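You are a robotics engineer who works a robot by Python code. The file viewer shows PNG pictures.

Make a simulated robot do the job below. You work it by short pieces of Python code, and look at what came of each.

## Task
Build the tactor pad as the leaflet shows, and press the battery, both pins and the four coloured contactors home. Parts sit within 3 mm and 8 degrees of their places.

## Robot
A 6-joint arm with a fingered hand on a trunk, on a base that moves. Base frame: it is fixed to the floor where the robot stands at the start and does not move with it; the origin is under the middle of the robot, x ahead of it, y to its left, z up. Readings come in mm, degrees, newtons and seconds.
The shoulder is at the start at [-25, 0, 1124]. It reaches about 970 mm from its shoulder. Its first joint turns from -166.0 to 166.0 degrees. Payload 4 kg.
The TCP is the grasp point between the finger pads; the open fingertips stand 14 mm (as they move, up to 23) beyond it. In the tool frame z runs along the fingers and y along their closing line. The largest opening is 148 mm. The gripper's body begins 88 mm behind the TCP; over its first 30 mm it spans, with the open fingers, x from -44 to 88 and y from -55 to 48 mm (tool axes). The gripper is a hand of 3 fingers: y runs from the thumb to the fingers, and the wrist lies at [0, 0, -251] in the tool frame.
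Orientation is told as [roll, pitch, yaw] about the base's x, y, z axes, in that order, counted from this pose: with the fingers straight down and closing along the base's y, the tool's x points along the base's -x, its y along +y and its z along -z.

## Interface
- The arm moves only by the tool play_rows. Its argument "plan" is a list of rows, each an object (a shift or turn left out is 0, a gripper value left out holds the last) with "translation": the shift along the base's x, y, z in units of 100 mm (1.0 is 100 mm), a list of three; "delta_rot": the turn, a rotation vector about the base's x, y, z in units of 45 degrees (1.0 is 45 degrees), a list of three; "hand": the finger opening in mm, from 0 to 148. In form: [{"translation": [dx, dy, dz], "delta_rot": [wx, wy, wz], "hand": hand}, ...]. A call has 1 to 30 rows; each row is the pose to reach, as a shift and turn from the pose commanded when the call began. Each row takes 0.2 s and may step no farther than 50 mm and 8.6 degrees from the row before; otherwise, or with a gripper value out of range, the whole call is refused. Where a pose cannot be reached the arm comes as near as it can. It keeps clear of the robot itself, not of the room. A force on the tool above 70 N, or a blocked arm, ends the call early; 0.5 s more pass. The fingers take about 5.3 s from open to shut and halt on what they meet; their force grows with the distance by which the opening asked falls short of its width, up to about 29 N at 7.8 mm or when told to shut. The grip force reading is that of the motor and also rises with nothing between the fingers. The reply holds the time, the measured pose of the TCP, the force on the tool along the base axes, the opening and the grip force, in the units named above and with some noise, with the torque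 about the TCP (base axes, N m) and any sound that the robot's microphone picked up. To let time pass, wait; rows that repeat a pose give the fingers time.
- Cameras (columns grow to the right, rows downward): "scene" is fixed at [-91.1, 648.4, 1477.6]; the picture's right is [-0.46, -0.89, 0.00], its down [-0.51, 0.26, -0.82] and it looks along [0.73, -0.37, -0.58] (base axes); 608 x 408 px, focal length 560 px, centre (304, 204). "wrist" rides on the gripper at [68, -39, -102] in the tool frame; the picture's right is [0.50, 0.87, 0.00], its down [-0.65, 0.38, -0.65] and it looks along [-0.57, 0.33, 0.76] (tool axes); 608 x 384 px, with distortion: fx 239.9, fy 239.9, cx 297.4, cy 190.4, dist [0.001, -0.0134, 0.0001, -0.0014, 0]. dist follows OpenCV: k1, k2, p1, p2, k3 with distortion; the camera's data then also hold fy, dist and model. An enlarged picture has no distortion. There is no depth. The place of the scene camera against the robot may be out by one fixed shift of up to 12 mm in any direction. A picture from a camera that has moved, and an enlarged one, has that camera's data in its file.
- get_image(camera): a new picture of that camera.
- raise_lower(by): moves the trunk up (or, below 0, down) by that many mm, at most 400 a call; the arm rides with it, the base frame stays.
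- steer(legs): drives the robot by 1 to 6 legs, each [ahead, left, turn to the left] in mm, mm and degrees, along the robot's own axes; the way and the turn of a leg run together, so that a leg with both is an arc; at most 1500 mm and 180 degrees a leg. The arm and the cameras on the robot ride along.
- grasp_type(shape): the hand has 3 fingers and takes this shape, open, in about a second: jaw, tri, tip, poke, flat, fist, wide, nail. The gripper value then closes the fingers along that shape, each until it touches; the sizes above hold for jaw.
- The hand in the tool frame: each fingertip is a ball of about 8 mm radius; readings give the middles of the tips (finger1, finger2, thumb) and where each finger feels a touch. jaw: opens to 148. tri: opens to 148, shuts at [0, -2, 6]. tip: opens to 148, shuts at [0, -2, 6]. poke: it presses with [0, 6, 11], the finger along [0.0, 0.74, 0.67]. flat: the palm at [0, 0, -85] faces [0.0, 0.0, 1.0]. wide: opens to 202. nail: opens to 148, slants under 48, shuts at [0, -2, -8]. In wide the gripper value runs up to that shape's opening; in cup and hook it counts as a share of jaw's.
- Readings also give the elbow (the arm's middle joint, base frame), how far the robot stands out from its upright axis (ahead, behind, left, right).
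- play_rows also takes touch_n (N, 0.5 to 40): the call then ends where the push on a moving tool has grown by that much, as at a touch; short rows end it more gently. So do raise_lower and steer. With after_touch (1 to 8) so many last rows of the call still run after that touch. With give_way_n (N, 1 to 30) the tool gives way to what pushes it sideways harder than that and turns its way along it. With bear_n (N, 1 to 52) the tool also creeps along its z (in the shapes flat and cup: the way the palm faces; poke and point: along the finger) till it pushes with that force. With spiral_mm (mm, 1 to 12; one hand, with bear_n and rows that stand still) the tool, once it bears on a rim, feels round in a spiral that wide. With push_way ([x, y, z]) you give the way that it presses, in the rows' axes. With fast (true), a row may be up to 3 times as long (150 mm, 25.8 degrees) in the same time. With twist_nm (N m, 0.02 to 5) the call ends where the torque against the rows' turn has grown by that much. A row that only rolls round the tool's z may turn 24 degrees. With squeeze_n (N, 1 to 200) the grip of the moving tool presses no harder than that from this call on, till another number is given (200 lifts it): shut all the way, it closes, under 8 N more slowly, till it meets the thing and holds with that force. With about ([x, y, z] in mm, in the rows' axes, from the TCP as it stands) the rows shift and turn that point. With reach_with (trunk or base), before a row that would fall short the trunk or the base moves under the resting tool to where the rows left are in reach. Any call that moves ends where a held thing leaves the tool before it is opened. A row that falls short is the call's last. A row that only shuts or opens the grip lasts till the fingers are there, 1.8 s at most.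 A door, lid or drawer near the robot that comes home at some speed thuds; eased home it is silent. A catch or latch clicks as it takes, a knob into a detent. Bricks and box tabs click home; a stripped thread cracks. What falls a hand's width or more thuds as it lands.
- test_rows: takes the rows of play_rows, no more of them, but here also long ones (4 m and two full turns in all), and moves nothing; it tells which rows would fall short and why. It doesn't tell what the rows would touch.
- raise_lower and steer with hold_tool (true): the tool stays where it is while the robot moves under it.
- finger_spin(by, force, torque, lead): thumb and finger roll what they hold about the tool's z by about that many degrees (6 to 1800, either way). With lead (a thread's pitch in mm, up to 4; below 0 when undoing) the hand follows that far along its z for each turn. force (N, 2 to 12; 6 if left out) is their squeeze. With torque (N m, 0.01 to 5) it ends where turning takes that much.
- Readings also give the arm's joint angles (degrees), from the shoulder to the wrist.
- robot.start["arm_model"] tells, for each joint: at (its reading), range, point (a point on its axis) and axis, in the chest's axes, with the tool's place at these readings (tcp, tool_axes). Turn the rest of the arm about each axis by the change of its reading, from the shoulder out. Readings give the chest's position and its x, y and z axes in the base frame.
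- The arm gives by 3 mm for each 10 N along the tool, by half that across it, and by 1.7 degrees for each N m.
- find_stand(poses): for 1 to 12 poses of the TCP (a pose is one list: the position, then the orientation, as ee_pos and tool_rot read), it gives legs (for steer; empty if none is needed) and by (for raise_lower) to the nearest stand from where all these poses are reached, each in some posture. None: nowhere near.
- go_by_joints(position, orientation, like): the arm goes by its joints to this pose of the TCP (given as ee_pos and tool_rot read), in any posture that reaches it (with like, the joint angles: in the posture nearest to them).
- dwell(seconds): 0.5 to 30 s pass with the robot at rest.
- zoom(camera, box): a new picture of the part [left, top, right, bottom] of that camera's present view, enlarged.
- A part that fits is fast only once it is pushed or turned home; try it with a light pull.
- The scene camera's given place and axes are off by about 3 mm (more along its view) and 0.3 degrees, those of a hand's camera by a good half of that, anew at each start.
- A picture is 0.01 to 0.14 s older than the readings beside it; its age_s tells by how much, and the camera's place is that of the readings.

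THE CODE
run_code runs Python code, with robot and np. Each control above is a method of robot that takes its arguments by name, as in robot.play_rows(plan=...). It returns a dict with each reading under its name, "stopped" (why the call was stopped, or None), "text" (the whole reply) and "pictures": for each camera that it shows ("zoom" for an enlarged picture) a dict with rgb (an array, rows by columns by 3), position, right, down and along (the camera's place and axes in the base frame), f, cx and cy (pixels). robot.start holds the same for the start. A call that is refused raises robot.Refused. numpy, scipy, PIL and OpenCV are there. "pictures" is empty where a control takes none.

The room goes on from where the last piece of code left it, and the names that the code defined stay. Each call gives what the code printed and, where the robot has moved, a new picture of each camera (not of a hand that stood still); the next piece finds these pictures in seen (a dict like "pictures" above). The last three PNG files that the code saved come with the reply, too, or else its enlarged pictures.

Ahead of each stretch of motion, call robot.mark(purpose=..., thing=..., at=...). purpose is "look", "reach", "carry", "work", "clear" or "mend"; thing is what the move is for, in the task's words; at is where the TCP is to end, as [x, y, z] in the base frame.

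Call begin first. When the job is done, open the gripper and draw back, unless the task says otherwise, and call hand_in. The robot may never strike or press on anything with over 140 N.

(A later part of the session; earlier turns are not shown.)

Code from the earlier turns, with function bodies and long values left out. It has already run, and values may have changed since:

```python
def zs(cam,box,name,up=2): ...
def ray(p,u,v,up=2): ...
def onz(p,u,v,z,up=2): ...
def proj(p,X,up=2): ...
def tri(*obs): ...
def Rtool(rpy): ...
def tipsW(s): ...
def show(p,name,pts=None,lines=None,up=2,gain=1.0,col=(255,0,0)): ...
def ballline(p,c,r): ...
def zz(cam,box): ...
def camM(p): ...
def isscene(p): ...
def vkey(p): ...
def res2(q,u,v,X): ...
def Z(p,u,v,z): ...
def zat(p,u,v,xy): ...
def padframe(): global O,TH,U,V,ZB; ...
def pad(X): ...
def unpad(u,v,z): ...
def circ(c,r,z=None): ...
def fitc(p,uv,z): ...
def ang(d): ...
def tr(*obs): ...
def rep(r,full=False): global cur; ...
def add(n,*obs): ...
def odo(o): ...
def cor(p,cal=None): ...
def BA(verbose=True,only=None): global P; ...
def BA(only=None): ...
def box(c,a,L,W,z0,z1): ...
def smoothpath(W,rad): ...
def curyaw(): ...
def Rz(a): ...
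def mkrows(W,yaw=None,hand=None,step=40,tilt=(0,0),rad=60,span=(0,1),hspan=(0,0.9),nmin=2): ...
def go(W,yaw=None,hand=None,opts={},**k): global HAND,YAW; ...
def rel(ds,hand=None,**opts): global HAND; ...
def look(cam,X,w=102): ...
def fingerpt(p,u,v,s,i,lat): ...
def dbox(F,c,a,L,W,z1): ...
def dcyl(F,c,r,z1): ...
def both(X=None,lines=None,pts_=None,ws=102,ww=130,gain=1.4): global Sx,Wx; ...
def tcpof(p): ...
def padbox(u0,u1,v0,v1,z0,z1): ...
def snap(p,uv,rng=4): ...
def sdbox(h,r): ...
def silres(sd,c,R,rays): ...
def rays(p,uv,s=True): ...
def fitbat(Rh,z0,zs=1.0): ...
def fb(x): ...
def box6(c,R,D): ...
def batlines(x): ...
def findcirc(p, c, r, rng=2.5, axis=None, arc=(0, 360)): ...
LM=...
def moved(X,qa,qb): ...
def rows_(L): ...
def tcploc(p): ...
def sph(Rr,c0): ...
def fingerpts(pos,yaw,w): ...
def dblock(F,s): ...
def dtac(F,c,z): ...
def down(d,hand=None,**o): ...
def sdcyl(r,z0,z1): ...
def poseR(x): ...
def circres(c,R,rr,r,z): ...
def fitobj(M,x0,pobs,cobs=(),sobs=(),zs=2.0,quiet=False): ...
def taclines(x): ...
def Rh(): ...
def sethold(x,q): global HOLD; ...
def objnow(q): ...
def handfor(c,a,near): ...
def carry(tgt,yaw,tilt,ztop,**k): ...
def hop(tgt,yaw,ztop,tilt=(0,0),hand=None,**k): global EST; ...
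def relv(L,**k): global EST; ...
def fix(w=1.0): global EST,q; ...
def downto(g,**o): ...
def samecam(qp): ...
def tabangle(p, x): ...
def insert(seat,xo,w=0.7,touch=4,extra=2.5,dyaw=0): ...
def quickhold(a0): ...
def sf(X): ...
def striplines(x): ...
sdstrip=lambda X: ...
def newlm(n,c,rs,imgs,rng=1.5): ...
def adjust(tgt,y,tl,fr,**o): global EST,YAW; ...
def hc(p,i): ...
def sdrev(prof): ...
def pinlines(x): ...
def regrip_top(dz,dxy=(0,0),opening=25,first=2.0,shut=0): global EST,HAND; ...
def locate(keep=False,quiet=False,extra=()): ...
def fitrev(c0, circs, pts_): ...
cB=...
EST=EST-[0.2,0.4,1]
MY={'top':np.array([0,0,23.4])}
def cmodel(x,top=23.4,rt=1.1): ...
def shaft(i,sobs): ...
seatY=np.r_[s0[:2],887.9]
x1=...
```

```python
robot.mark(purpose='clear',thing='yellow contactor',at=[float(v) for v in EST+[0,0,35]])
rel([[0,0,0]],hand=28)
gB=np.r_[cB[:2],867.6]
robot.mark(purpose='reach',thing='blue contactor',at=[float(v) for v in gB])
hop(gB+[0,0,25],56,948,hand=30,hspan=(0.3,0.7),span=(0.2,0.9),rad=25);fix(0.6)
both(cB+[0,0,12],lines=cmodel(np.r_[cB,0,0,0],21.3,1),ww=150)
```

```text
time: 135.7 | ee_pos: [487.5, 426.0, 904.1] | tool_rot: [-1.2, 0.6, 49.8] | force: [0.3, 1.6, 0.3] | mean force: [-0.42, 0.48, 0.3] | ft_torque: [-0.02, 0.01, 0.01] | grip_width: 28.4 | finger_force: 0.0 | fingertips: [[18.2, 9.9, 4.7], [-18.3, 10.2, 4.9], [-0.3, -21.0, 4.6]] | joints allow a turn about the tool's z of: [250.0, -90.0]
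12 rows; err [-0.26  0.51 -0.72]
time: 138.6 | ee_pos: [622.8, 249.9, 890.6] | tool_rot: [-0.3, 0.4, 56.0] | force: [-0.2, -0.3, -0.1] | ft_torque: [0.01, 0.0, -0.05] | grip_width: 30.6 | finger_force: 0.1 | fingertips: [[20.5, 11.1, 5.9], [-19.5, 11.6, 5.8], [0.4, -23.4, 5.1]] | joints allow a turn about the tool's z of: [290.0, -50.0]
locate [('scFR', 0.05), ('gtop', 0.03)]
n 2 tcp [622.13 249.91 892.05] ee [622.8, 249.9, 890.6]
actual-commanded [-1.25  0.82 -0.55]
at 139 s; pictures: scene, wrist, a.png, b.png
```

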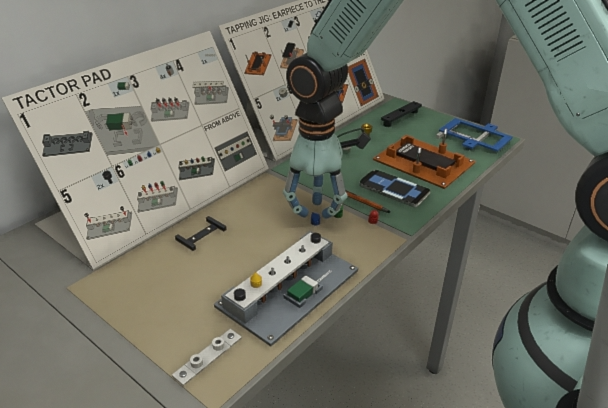

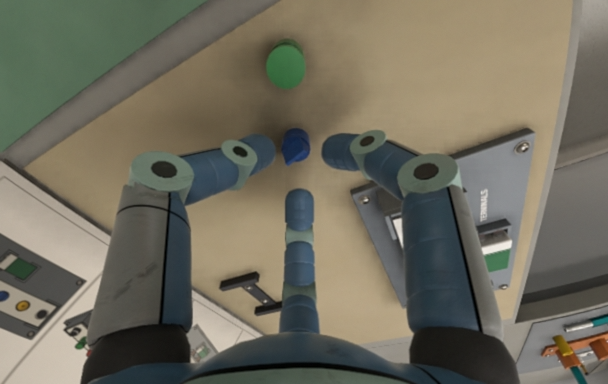

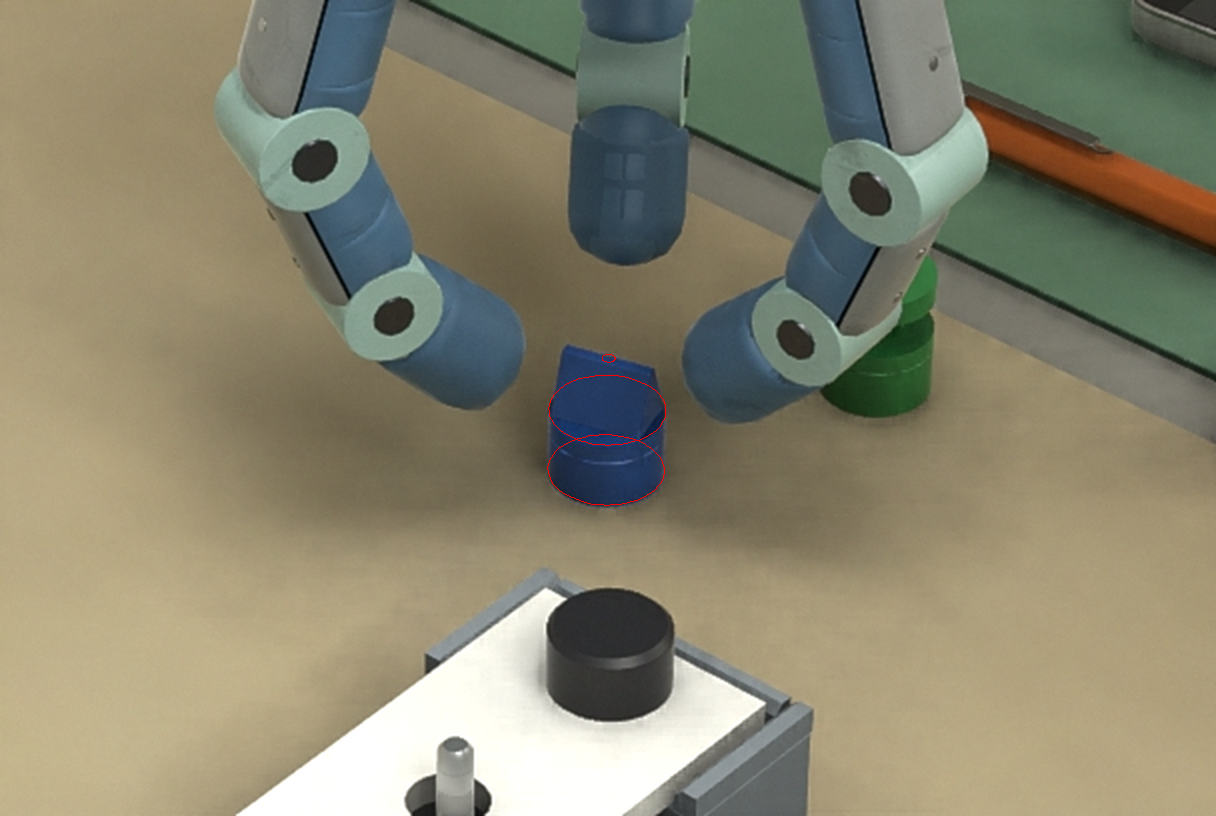

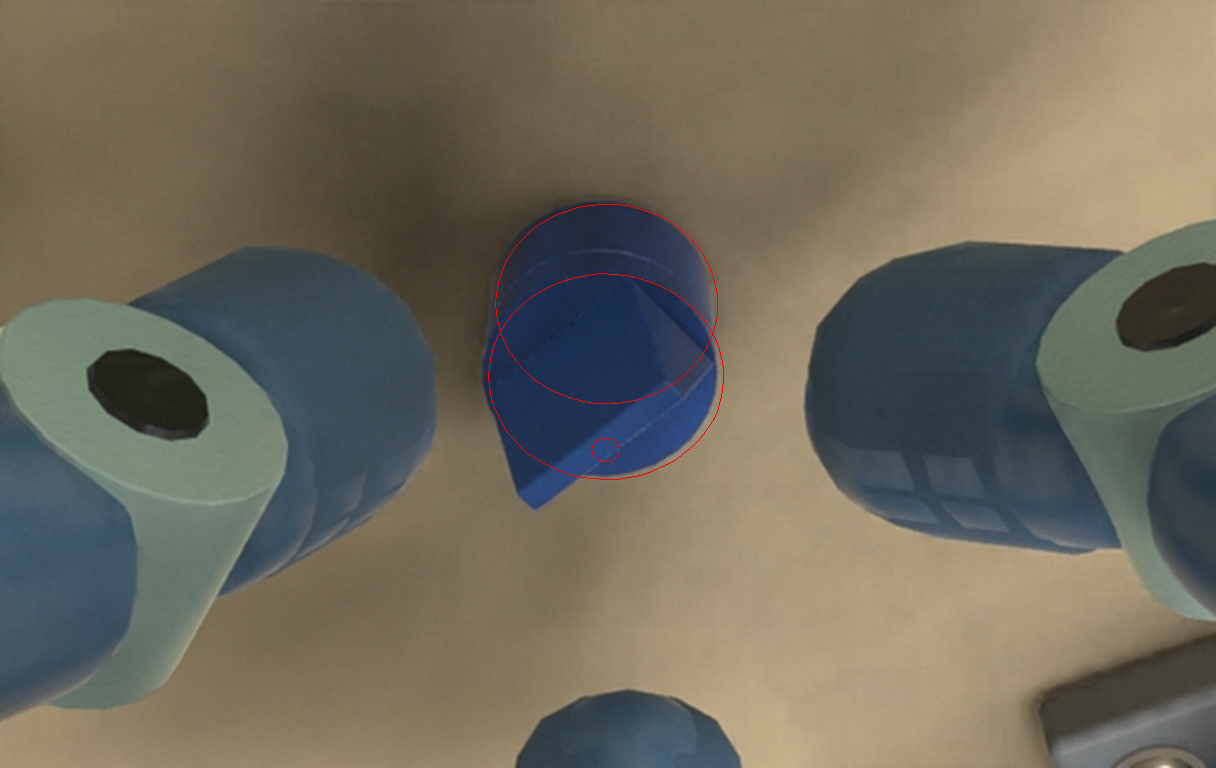

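```python
downto(np.r_[cB[:2]+[1.0,0],867.0],hand=28,touch_n=2.5);q=locate();print(q['tcp']-gB)
both(cB+[0,0,12],lines=cmodel(np.r_[cB,0,0,0],21.3,1),ww=150,gain=1.8)
```

```text
time: 140.4 | ee_pos: [623.4, 249.3, 866.6] | tool_rot: [-0.3, 0.3, 56.0] | force: [-0.4, -0.5, 0.4] | ft_torque: [0.03, -0.02, 0.04] | grip_width: 27.6 | finger_force: 0.1 | fingertips: [[18.5, 12.0, 6.2], [-18.8, 11.2, 5.9], [0.7, -22.2, 6.4]] | joints allow a turn about the tool's z of: [290.0, -50.0] | stopped in row 4: the force on the tool changed by as much as was asked; the commanded pose now lies on the row's line, as far along as the tool got
locate [('scFR', 0.05), ('gtop', 0.08)]
n 2 tcp [625.91 248.62 866.98] ee [623.4, 249.3, 866.6]
[ 2.53 -0.47 -0.62]
at 140 s; pictures: scene, wrist, a.png, b.png
```

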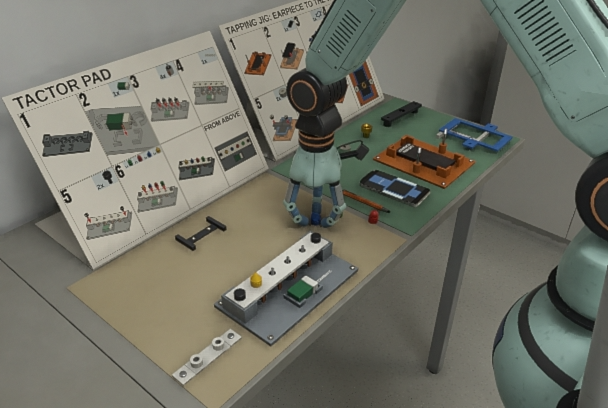

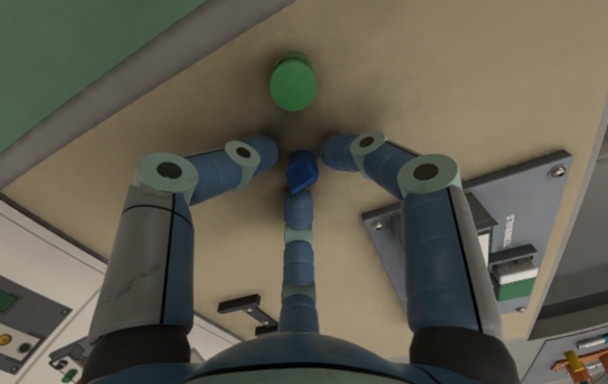

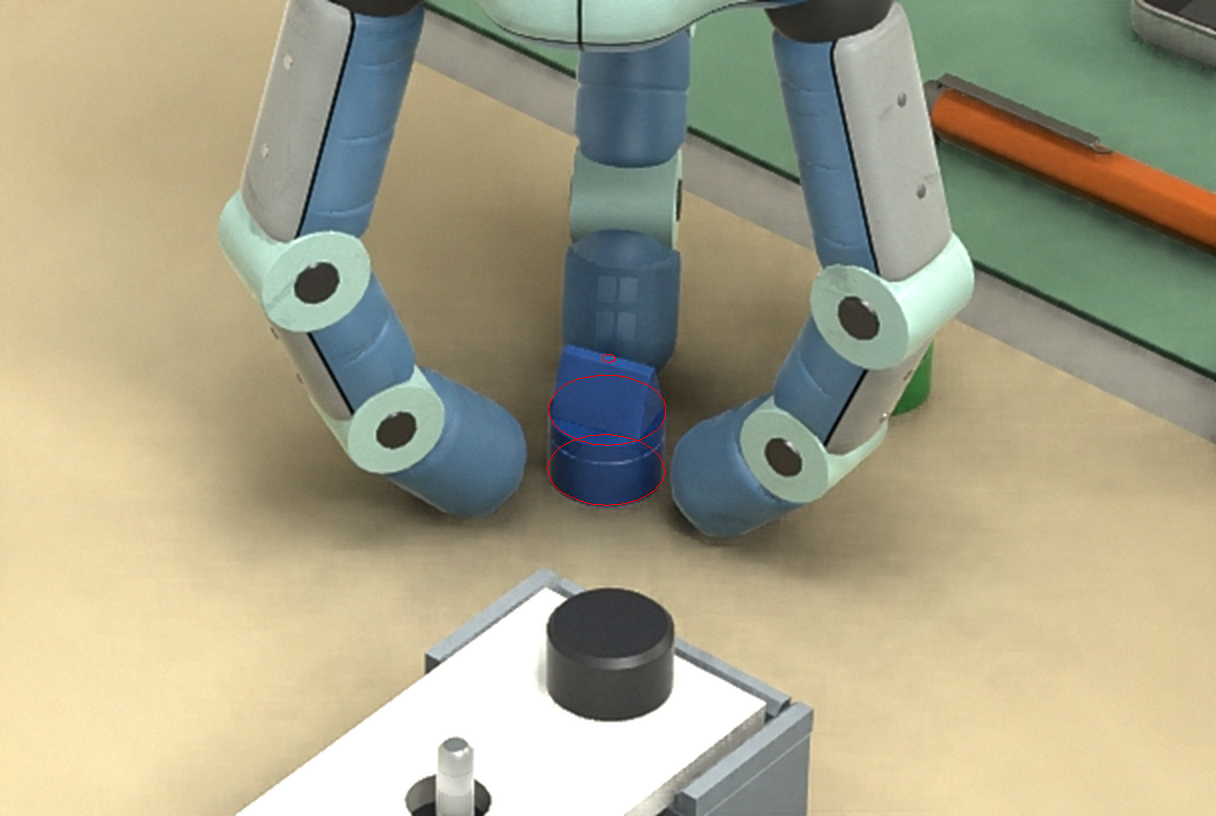

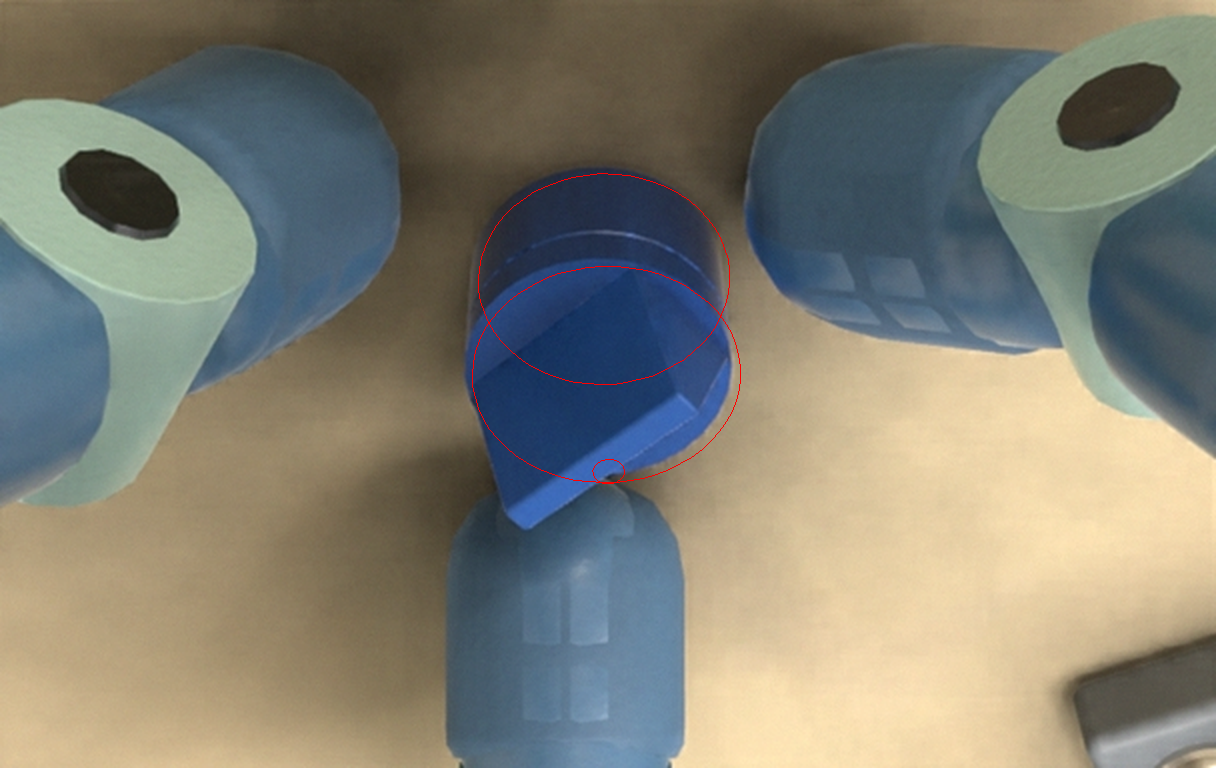

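```python
r=rel([[-1.3,0,0.3]],hand=8);fix(1.0)
both(cB+[0,0,12],ww=130,gain=2.0)
```

```text
time: 141.1 | ee_pos: [623.8, 249.8, 868.1] | tool_rot: [-0.3, 0.3, 56.0] | force: [0.4, 1.1, 1.9] | ft_torque: [0.0, -0.04, -0.02] | grip_width: 11.8 | finger_force: 13.7 | fingertips: [[12.6, 7.7, 6.7], [-12.7, 7.4, 5.7], [0.1, -15.8, 7.2]] | touch: [[8.2, 6.4, 8.4], [-9.3, 4.5, 8.6], [0.7, -10.2, 7.4]] | joints allow a turn about the tool's z of: [290.0, -50.0]
locate [('scFL', 0.1), ('scFR', 0.15), ('gtop', 0.04)]
n 3 tcp [623.98 249.71 867.36] ee [623.8, 249.8, 868.1]
actual-commanded [-0.4   0.63  0.36]
at 141 s; pictures: scene, wrist, a.png, b.png
```

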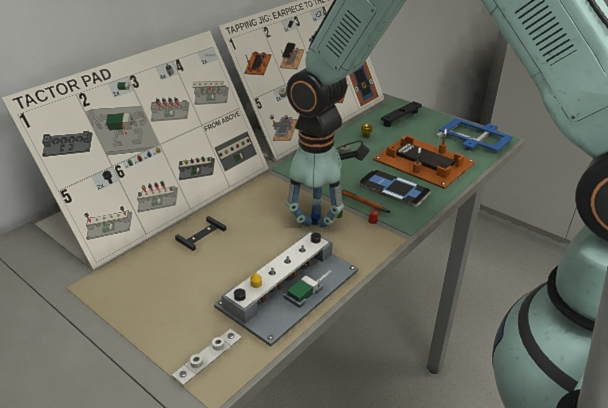

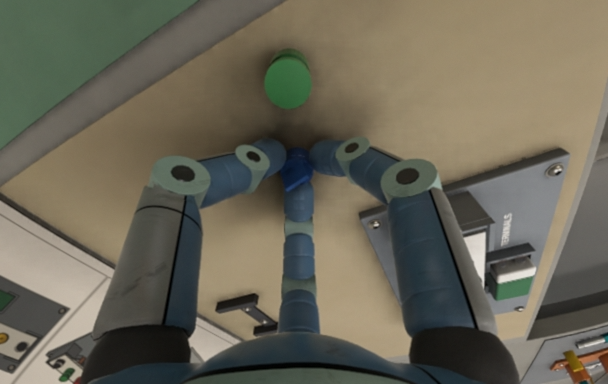

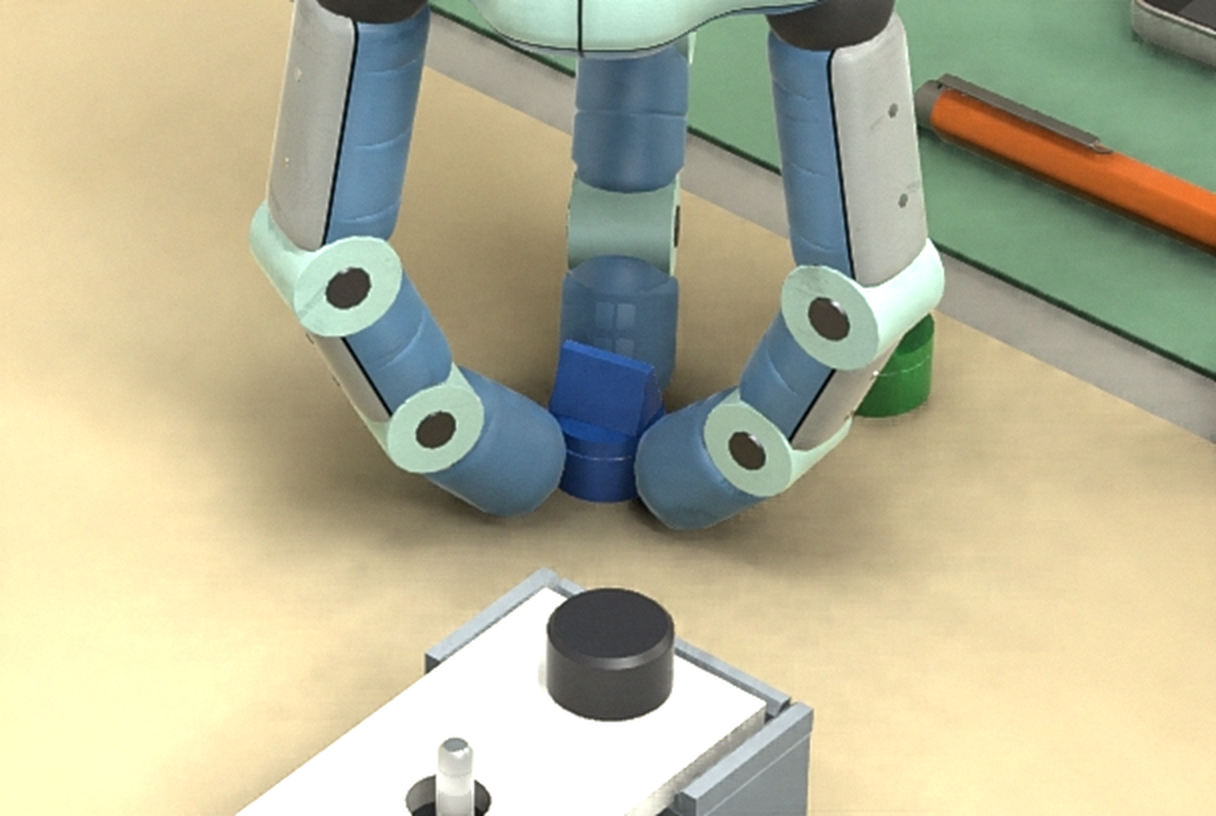

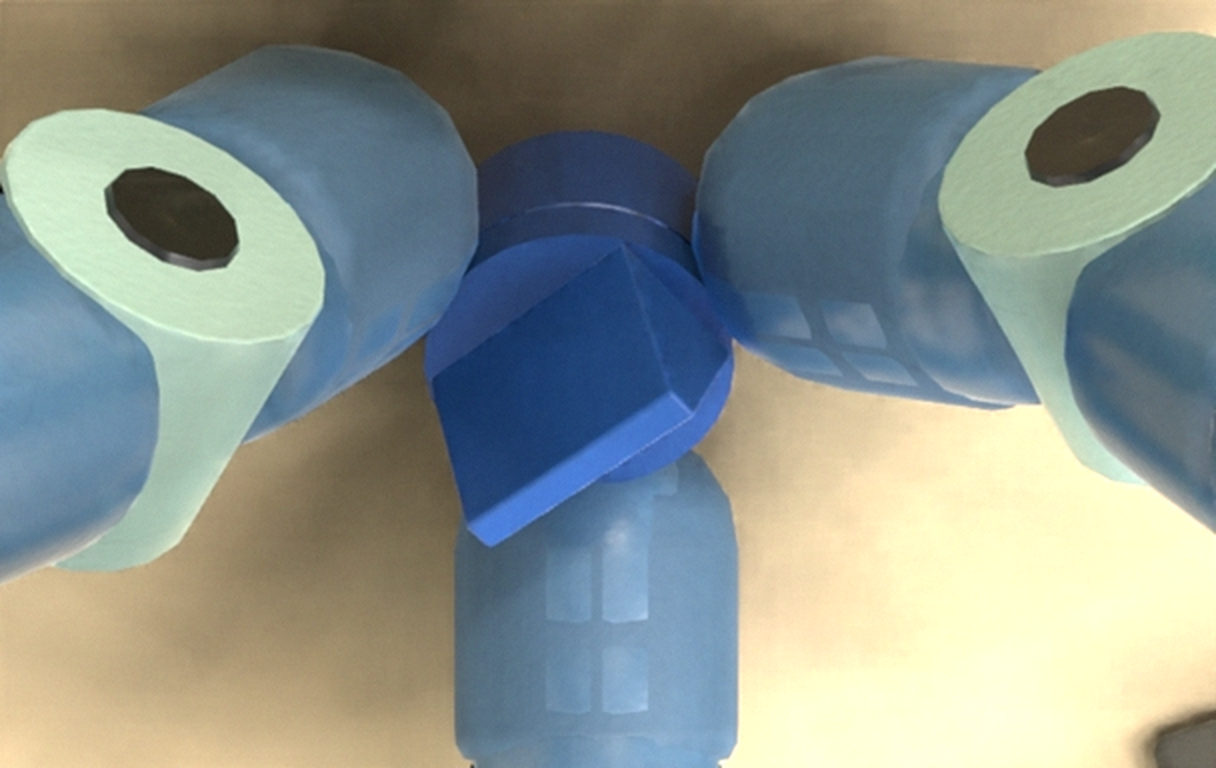

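```python
q=locate();both(cB+[0,0,12],ww=130,gain=2.0)
pl=zz('scene',[165,120,267,188]);show(cor(pl),'c.png',gain=1.4)
```

```text
locate [('scFL', 0.1), ('scFR', 0.14), ('gtop', 0.04)]
n 3 tcp [623.97 249.72 867.36] ee [623.8, 249.8, 868.1]
at 141 s; pictures: a.png, b.png, c.png
```

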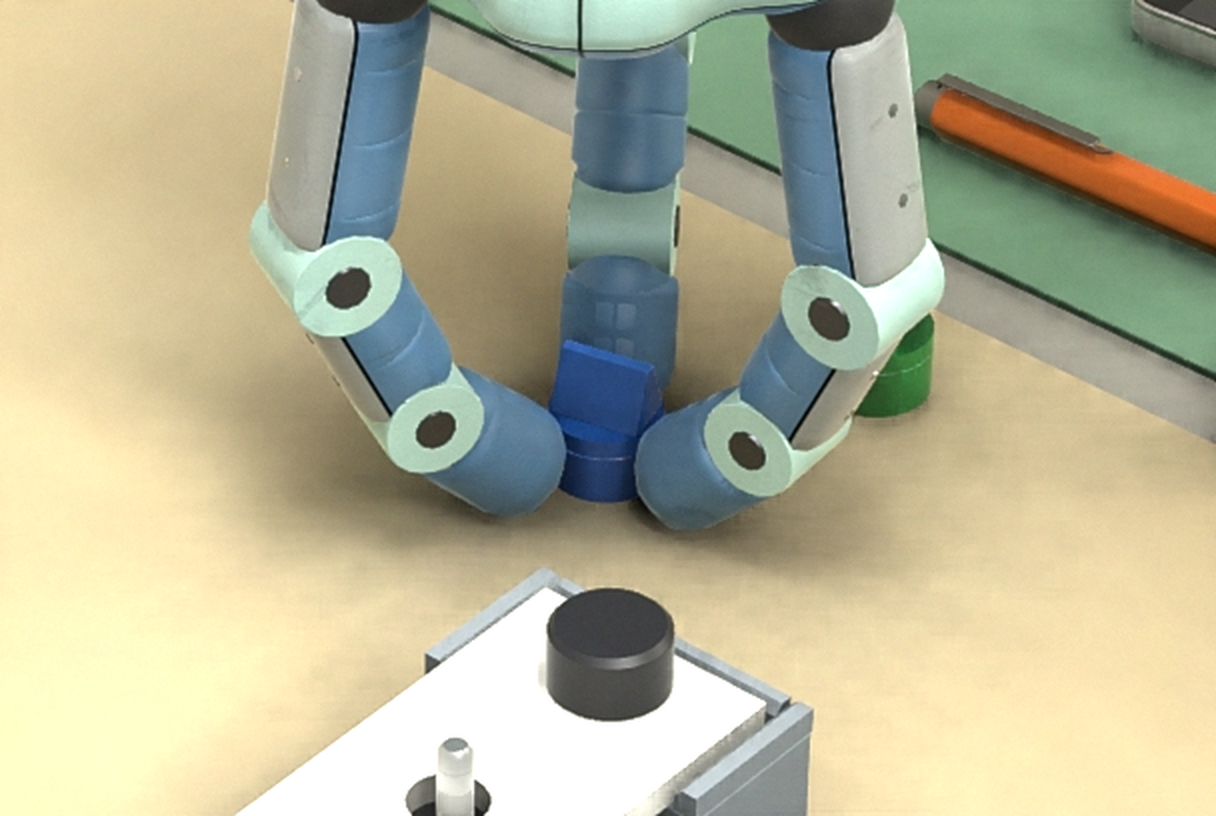

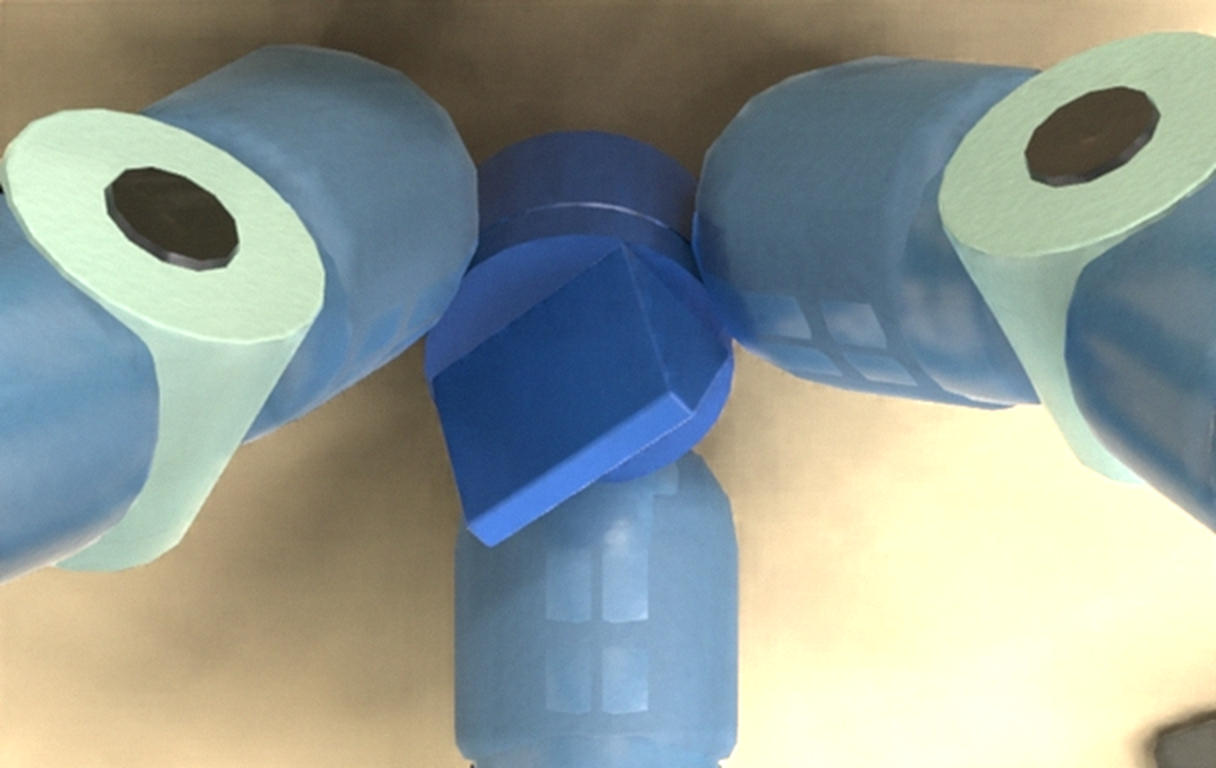

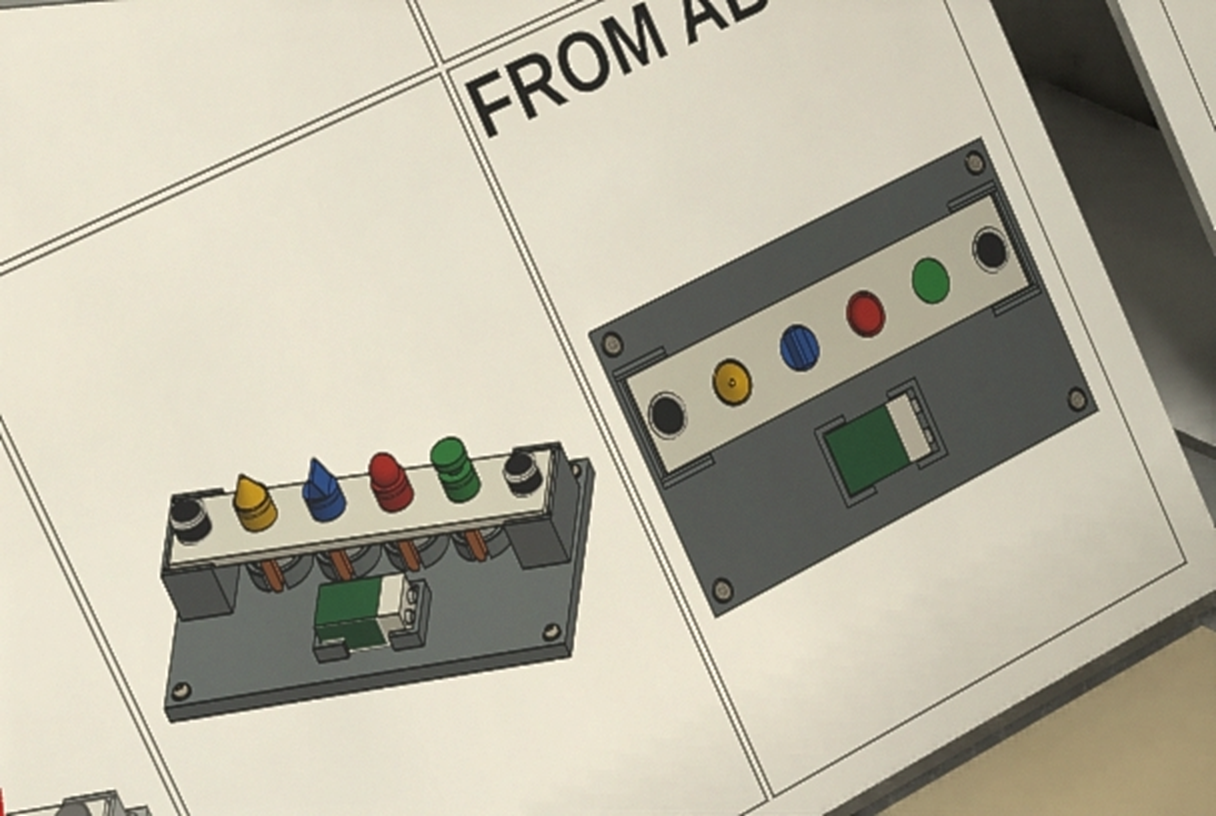

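```python
MB={k:np.array(v,float) for k,v in dict(a=(7.3,-.95,21.3),b=(7.3,.95,21.3),c=(-7.3,-.95,21.3),d=(-7.3,.95,21.3),e=(-7.3,-4.85,11.5),f=(7.3,-4.85,11.5),g=(-7.3,4.85,11.5),h=(7.3,4.85,11.5),p=(7.3,0,21.3),m=(-7.3,0,21.3)).items()}
x=fitobj(MB,np.r_[cB,0,0,38],[(Wx,dict(a=(467,526),b=(490,546),c=(673,393),d=(693,413),e=(623,246),f=(433,379),g=(731,349))),(Sx,dict(p=(567,343),m=(651,370)))],cobs=[(Wx,[(490,160),(530,138),(580,130),(630,139),(680,165)],9,0),(Sx,[(570,491),(590,499),(610,501),(630,498)],9,0)])
sethold(x,q);print(HOLD[0])
seatB=np.r_[P['tip1'][:2]+[-.15,0],889.1]
h,y,tl=handfor(seatB,TH,42);print(h,y,tl)
assert np.abs(tl).max()<4 and 35<y<50
robot.mark(purpose='carry',thing='blue contactor',at=[float(v) for v in h])
LM.pop('pl2',None)
hop(h+[0,0,14],y,942,tilt=tuple(tl));fix(0.6);xo=objnow(q);print(xo,seatB)
both(xo[:3]+[0,0,5],ww=130,gain=1.7)
```

```text
pose [624.91 248.73 852.34   0.57   0.01  35.98] sd [0.12 0.09 0.06 0.36 0.41 0.47] maxres 0.37
[ -0.22  -1.25 -15.03]
[500.4  392.96 904.11] 42.14547650980632 [-0.98  0.15]
11 rows; err [-0.92 -1.74 -1.64]
time: 143.8 | ee_pos: [499.3, 391.3, 917.2] | tool_rot: [-0.8, 0.8, 42.7] | force: [0.0, -0.8, 0.5] | ft_torque: [-0.01, -0.01, 0.0] | grip_width: 15.5 | finger_force: 20.3 | fingertips: [[11.2, 7.3, 5.2], [-11.6, 7.4, 5.4], [0.2, -15.0, 4.9]] | touch: [[6.6, 4.0, 5.9], [-6.7, 4.0, 4.6], [-0.2, -10.2, 6.1]] | joints allow a turn about the tool's z of: [250.0, -90.0]
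locate [('scFL', 0.04), ('pl3', 0.09), ('pl4', 0.06)]
n 3 tcp [501.27 390.84 917.35] ee [499.3, 391.3, 917.2]
actual-commanded [ 0.87 -2.12 -0.76]
[501.95 389.48 902.35  -0.15  -0.09  22.7 ] [501.04 391.63 889.1 ]
at 144 s; pictures: scene, wrist, a.png, b.png
```

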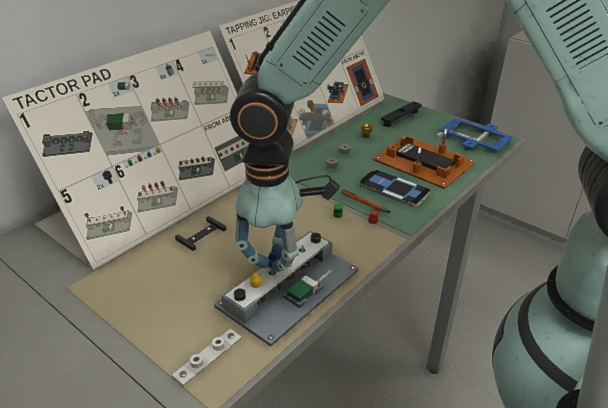

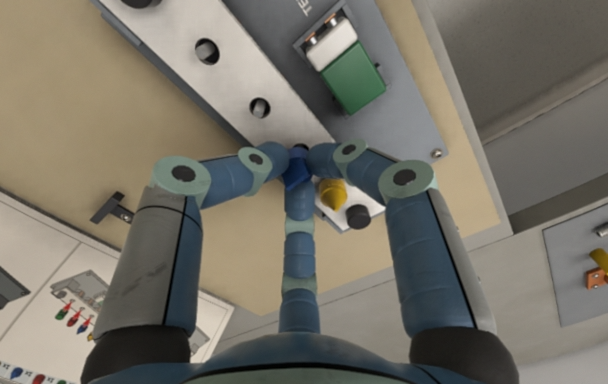

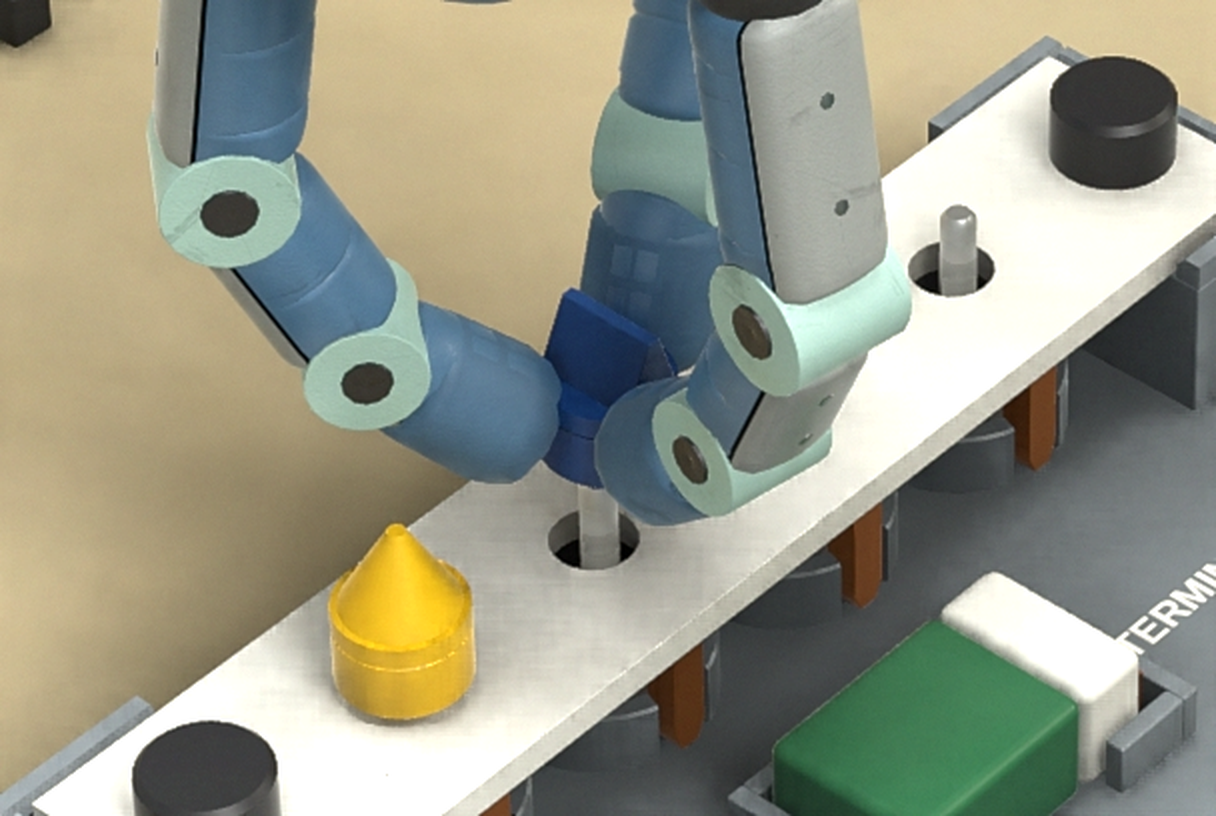

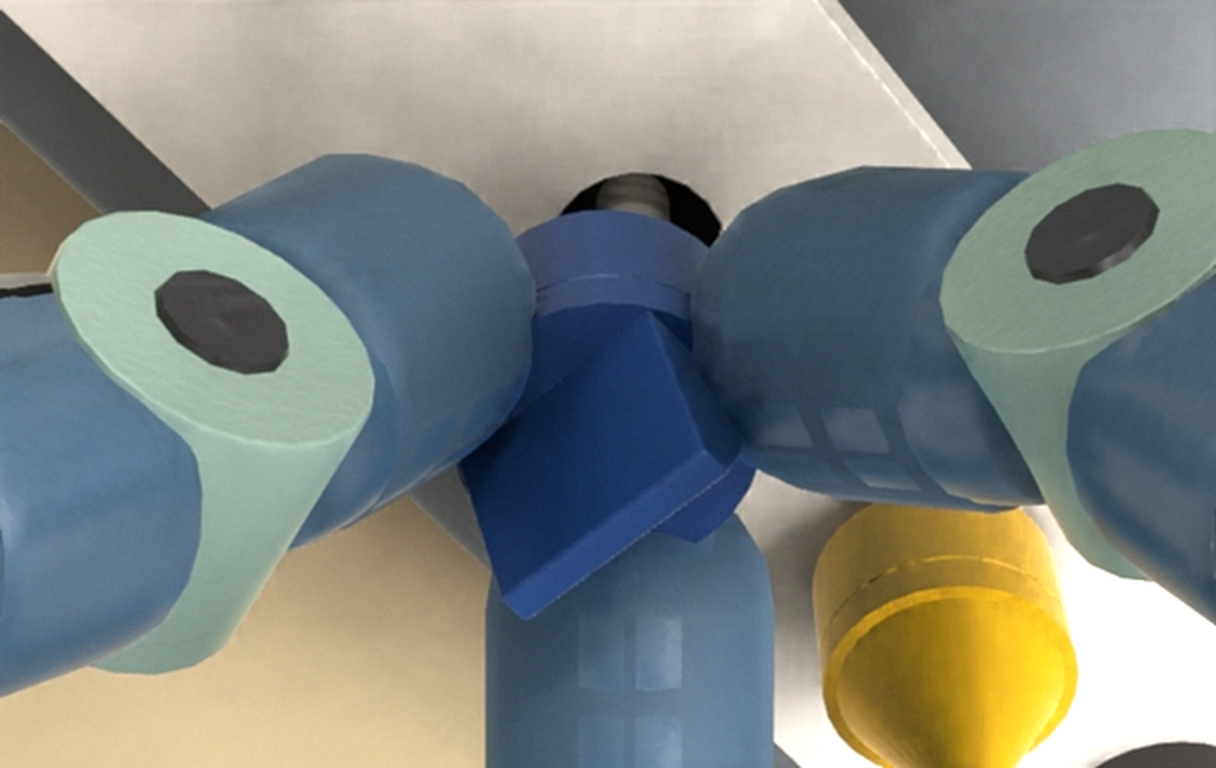

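```python
xo=fitobj(MB,xo,[(Wx,dict(a=(501,599),b=(524,619),c=(706,450),d=(727,470),e=(651,312),f=(462,466))),(Sx,dict(p=(570,292),m=(655,342)))],cobs=[(Wx,[(525,233),(560,217),(605,209),(650,217),(690,236)],9,0),(Sx,[(550,466),(565,479),(585,487)],9,0)])
s1=shaft(1,[(Sx,[(579,525),(581,555),(619,525),(620,555)]),(Wx,[(596,205),(669,210),(597,198),(668,198)])]);print(P['tip1'])
def wmodel(x):
    R=poseR(x);return cmodel(x)[:2]+[x[:3]+R.apply([MB[k] for k in 'abdcafecdg'])]
for p,n in ((Sx,'a.png'),(Wx,'b.png')): show(cor(p),n,lines=wmodel(xo)+[circ(P['pl2'],5.8),circ(np.r_[s1[:2],887],2.5)],gain=1.7)
```

```text
pose [502.19 389.88 901.88   2.33  -2.47  24.05] sd [0.13 0.09 0.08 0.41 0.4  0.58] maxres 0.43
shaft [500.91 391.7    2.52] [ 0.03  0.04  0.07  0.   -0.03 -0.01 -0.04 -0.07]
[501.19 391.63 896.4 ]
at 144 s; pictures: a.png, b.png
```

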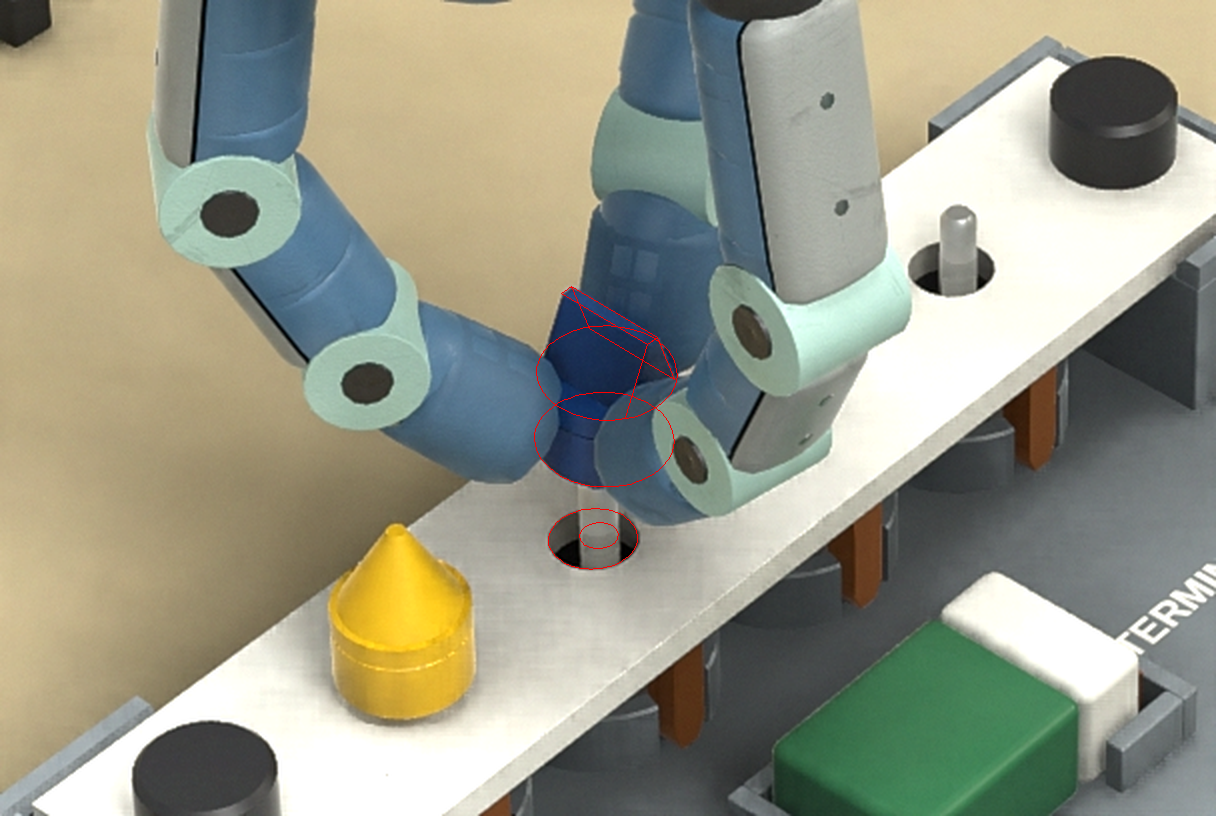

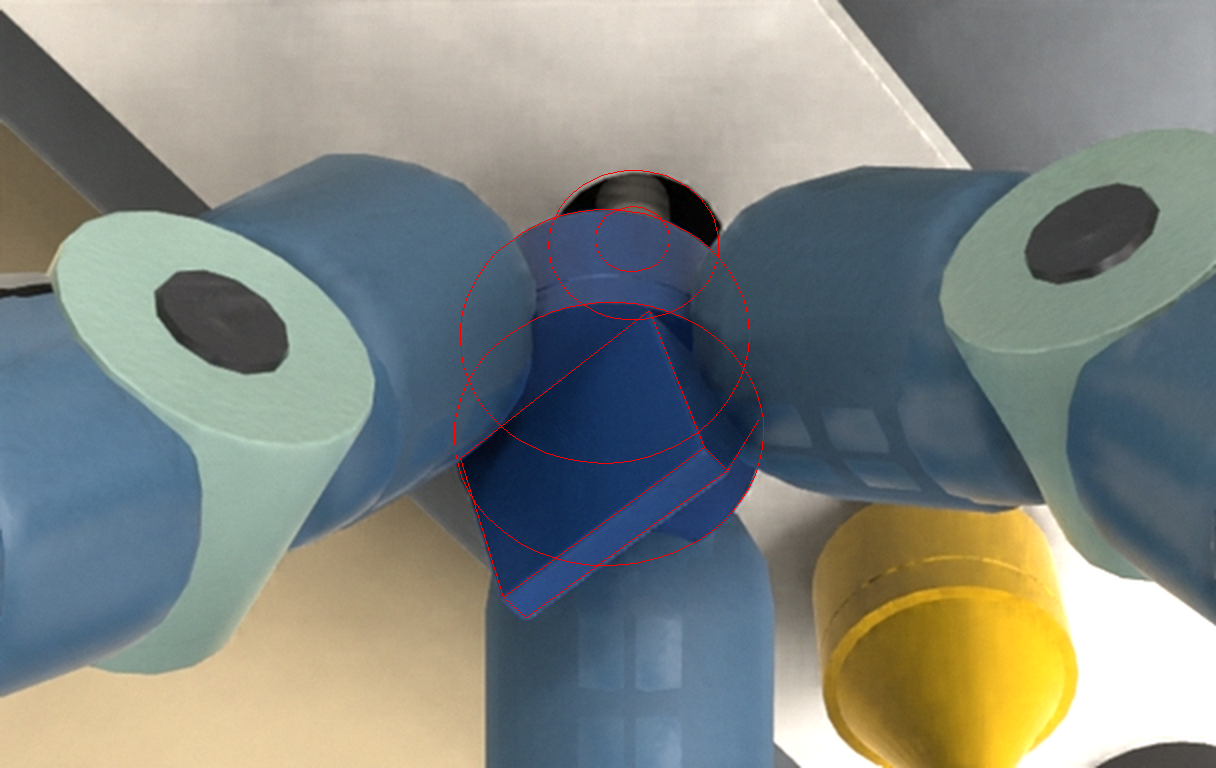

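```python
sethold(xo,q);seatB=np.r_[s1[:2],889.1]
h,y,tl=handfor(seatB,TH,42);print(h,y,tl,EST)
adjust(h+[0,0,9.8],y,tl,[(.6,.4),(1,1)],touch_n=4);fix(0.6);xo=objnow(q);print(xo,seatB)
both(xo[:3]+[0,0,5],lines=wmodel(xo)+[circ(P['pl2'],5.8),circ(np.r_[s1[:2],887],2.5)],ww=130,gain=1.7)
```

```text
[500.7  393.3  904.54] 40.77151510907041 [-3.37  2.63] [500.92 391.69 917.65]
time: 144.7 | ee_pos: [499.4, 394.0, 913.9] | tool_rot: [-0.7, 3.9, 40.2] | force: [0.6, -0.5, -0.7] | ft_torque: [0.01, -0.01, -0.01] | grip_width: 15.5 | finger_force: 19.9 | fingertips: [[11.2, 7.3, 5.2], [-11.6, 7.4, 5.4], [0.2, -15.0, 4.9]] | touch: [[7.0, 3.7, 6.5], [-7.7, 4.4, 5.4], [0.6, -10.6, 6.1]] | joints allow a turn about the tool's z of: [250.0, -90.0]
locate [('scFL', 0.05), ('pl3', 0.09), ('pl4', 0.04)]
n 3 tcp [500.89 392.5  915.06] ee [499.4, 394.0, 913.9]
actual-commanded [ 0.19 -0.8   0.72]
[501.12 390.98 899.61   0.29  -0.14  21.5 ] [500.91 391.7  889.1 ]
at 145 s; pictures: scene, wrist, a.png, b.png
```

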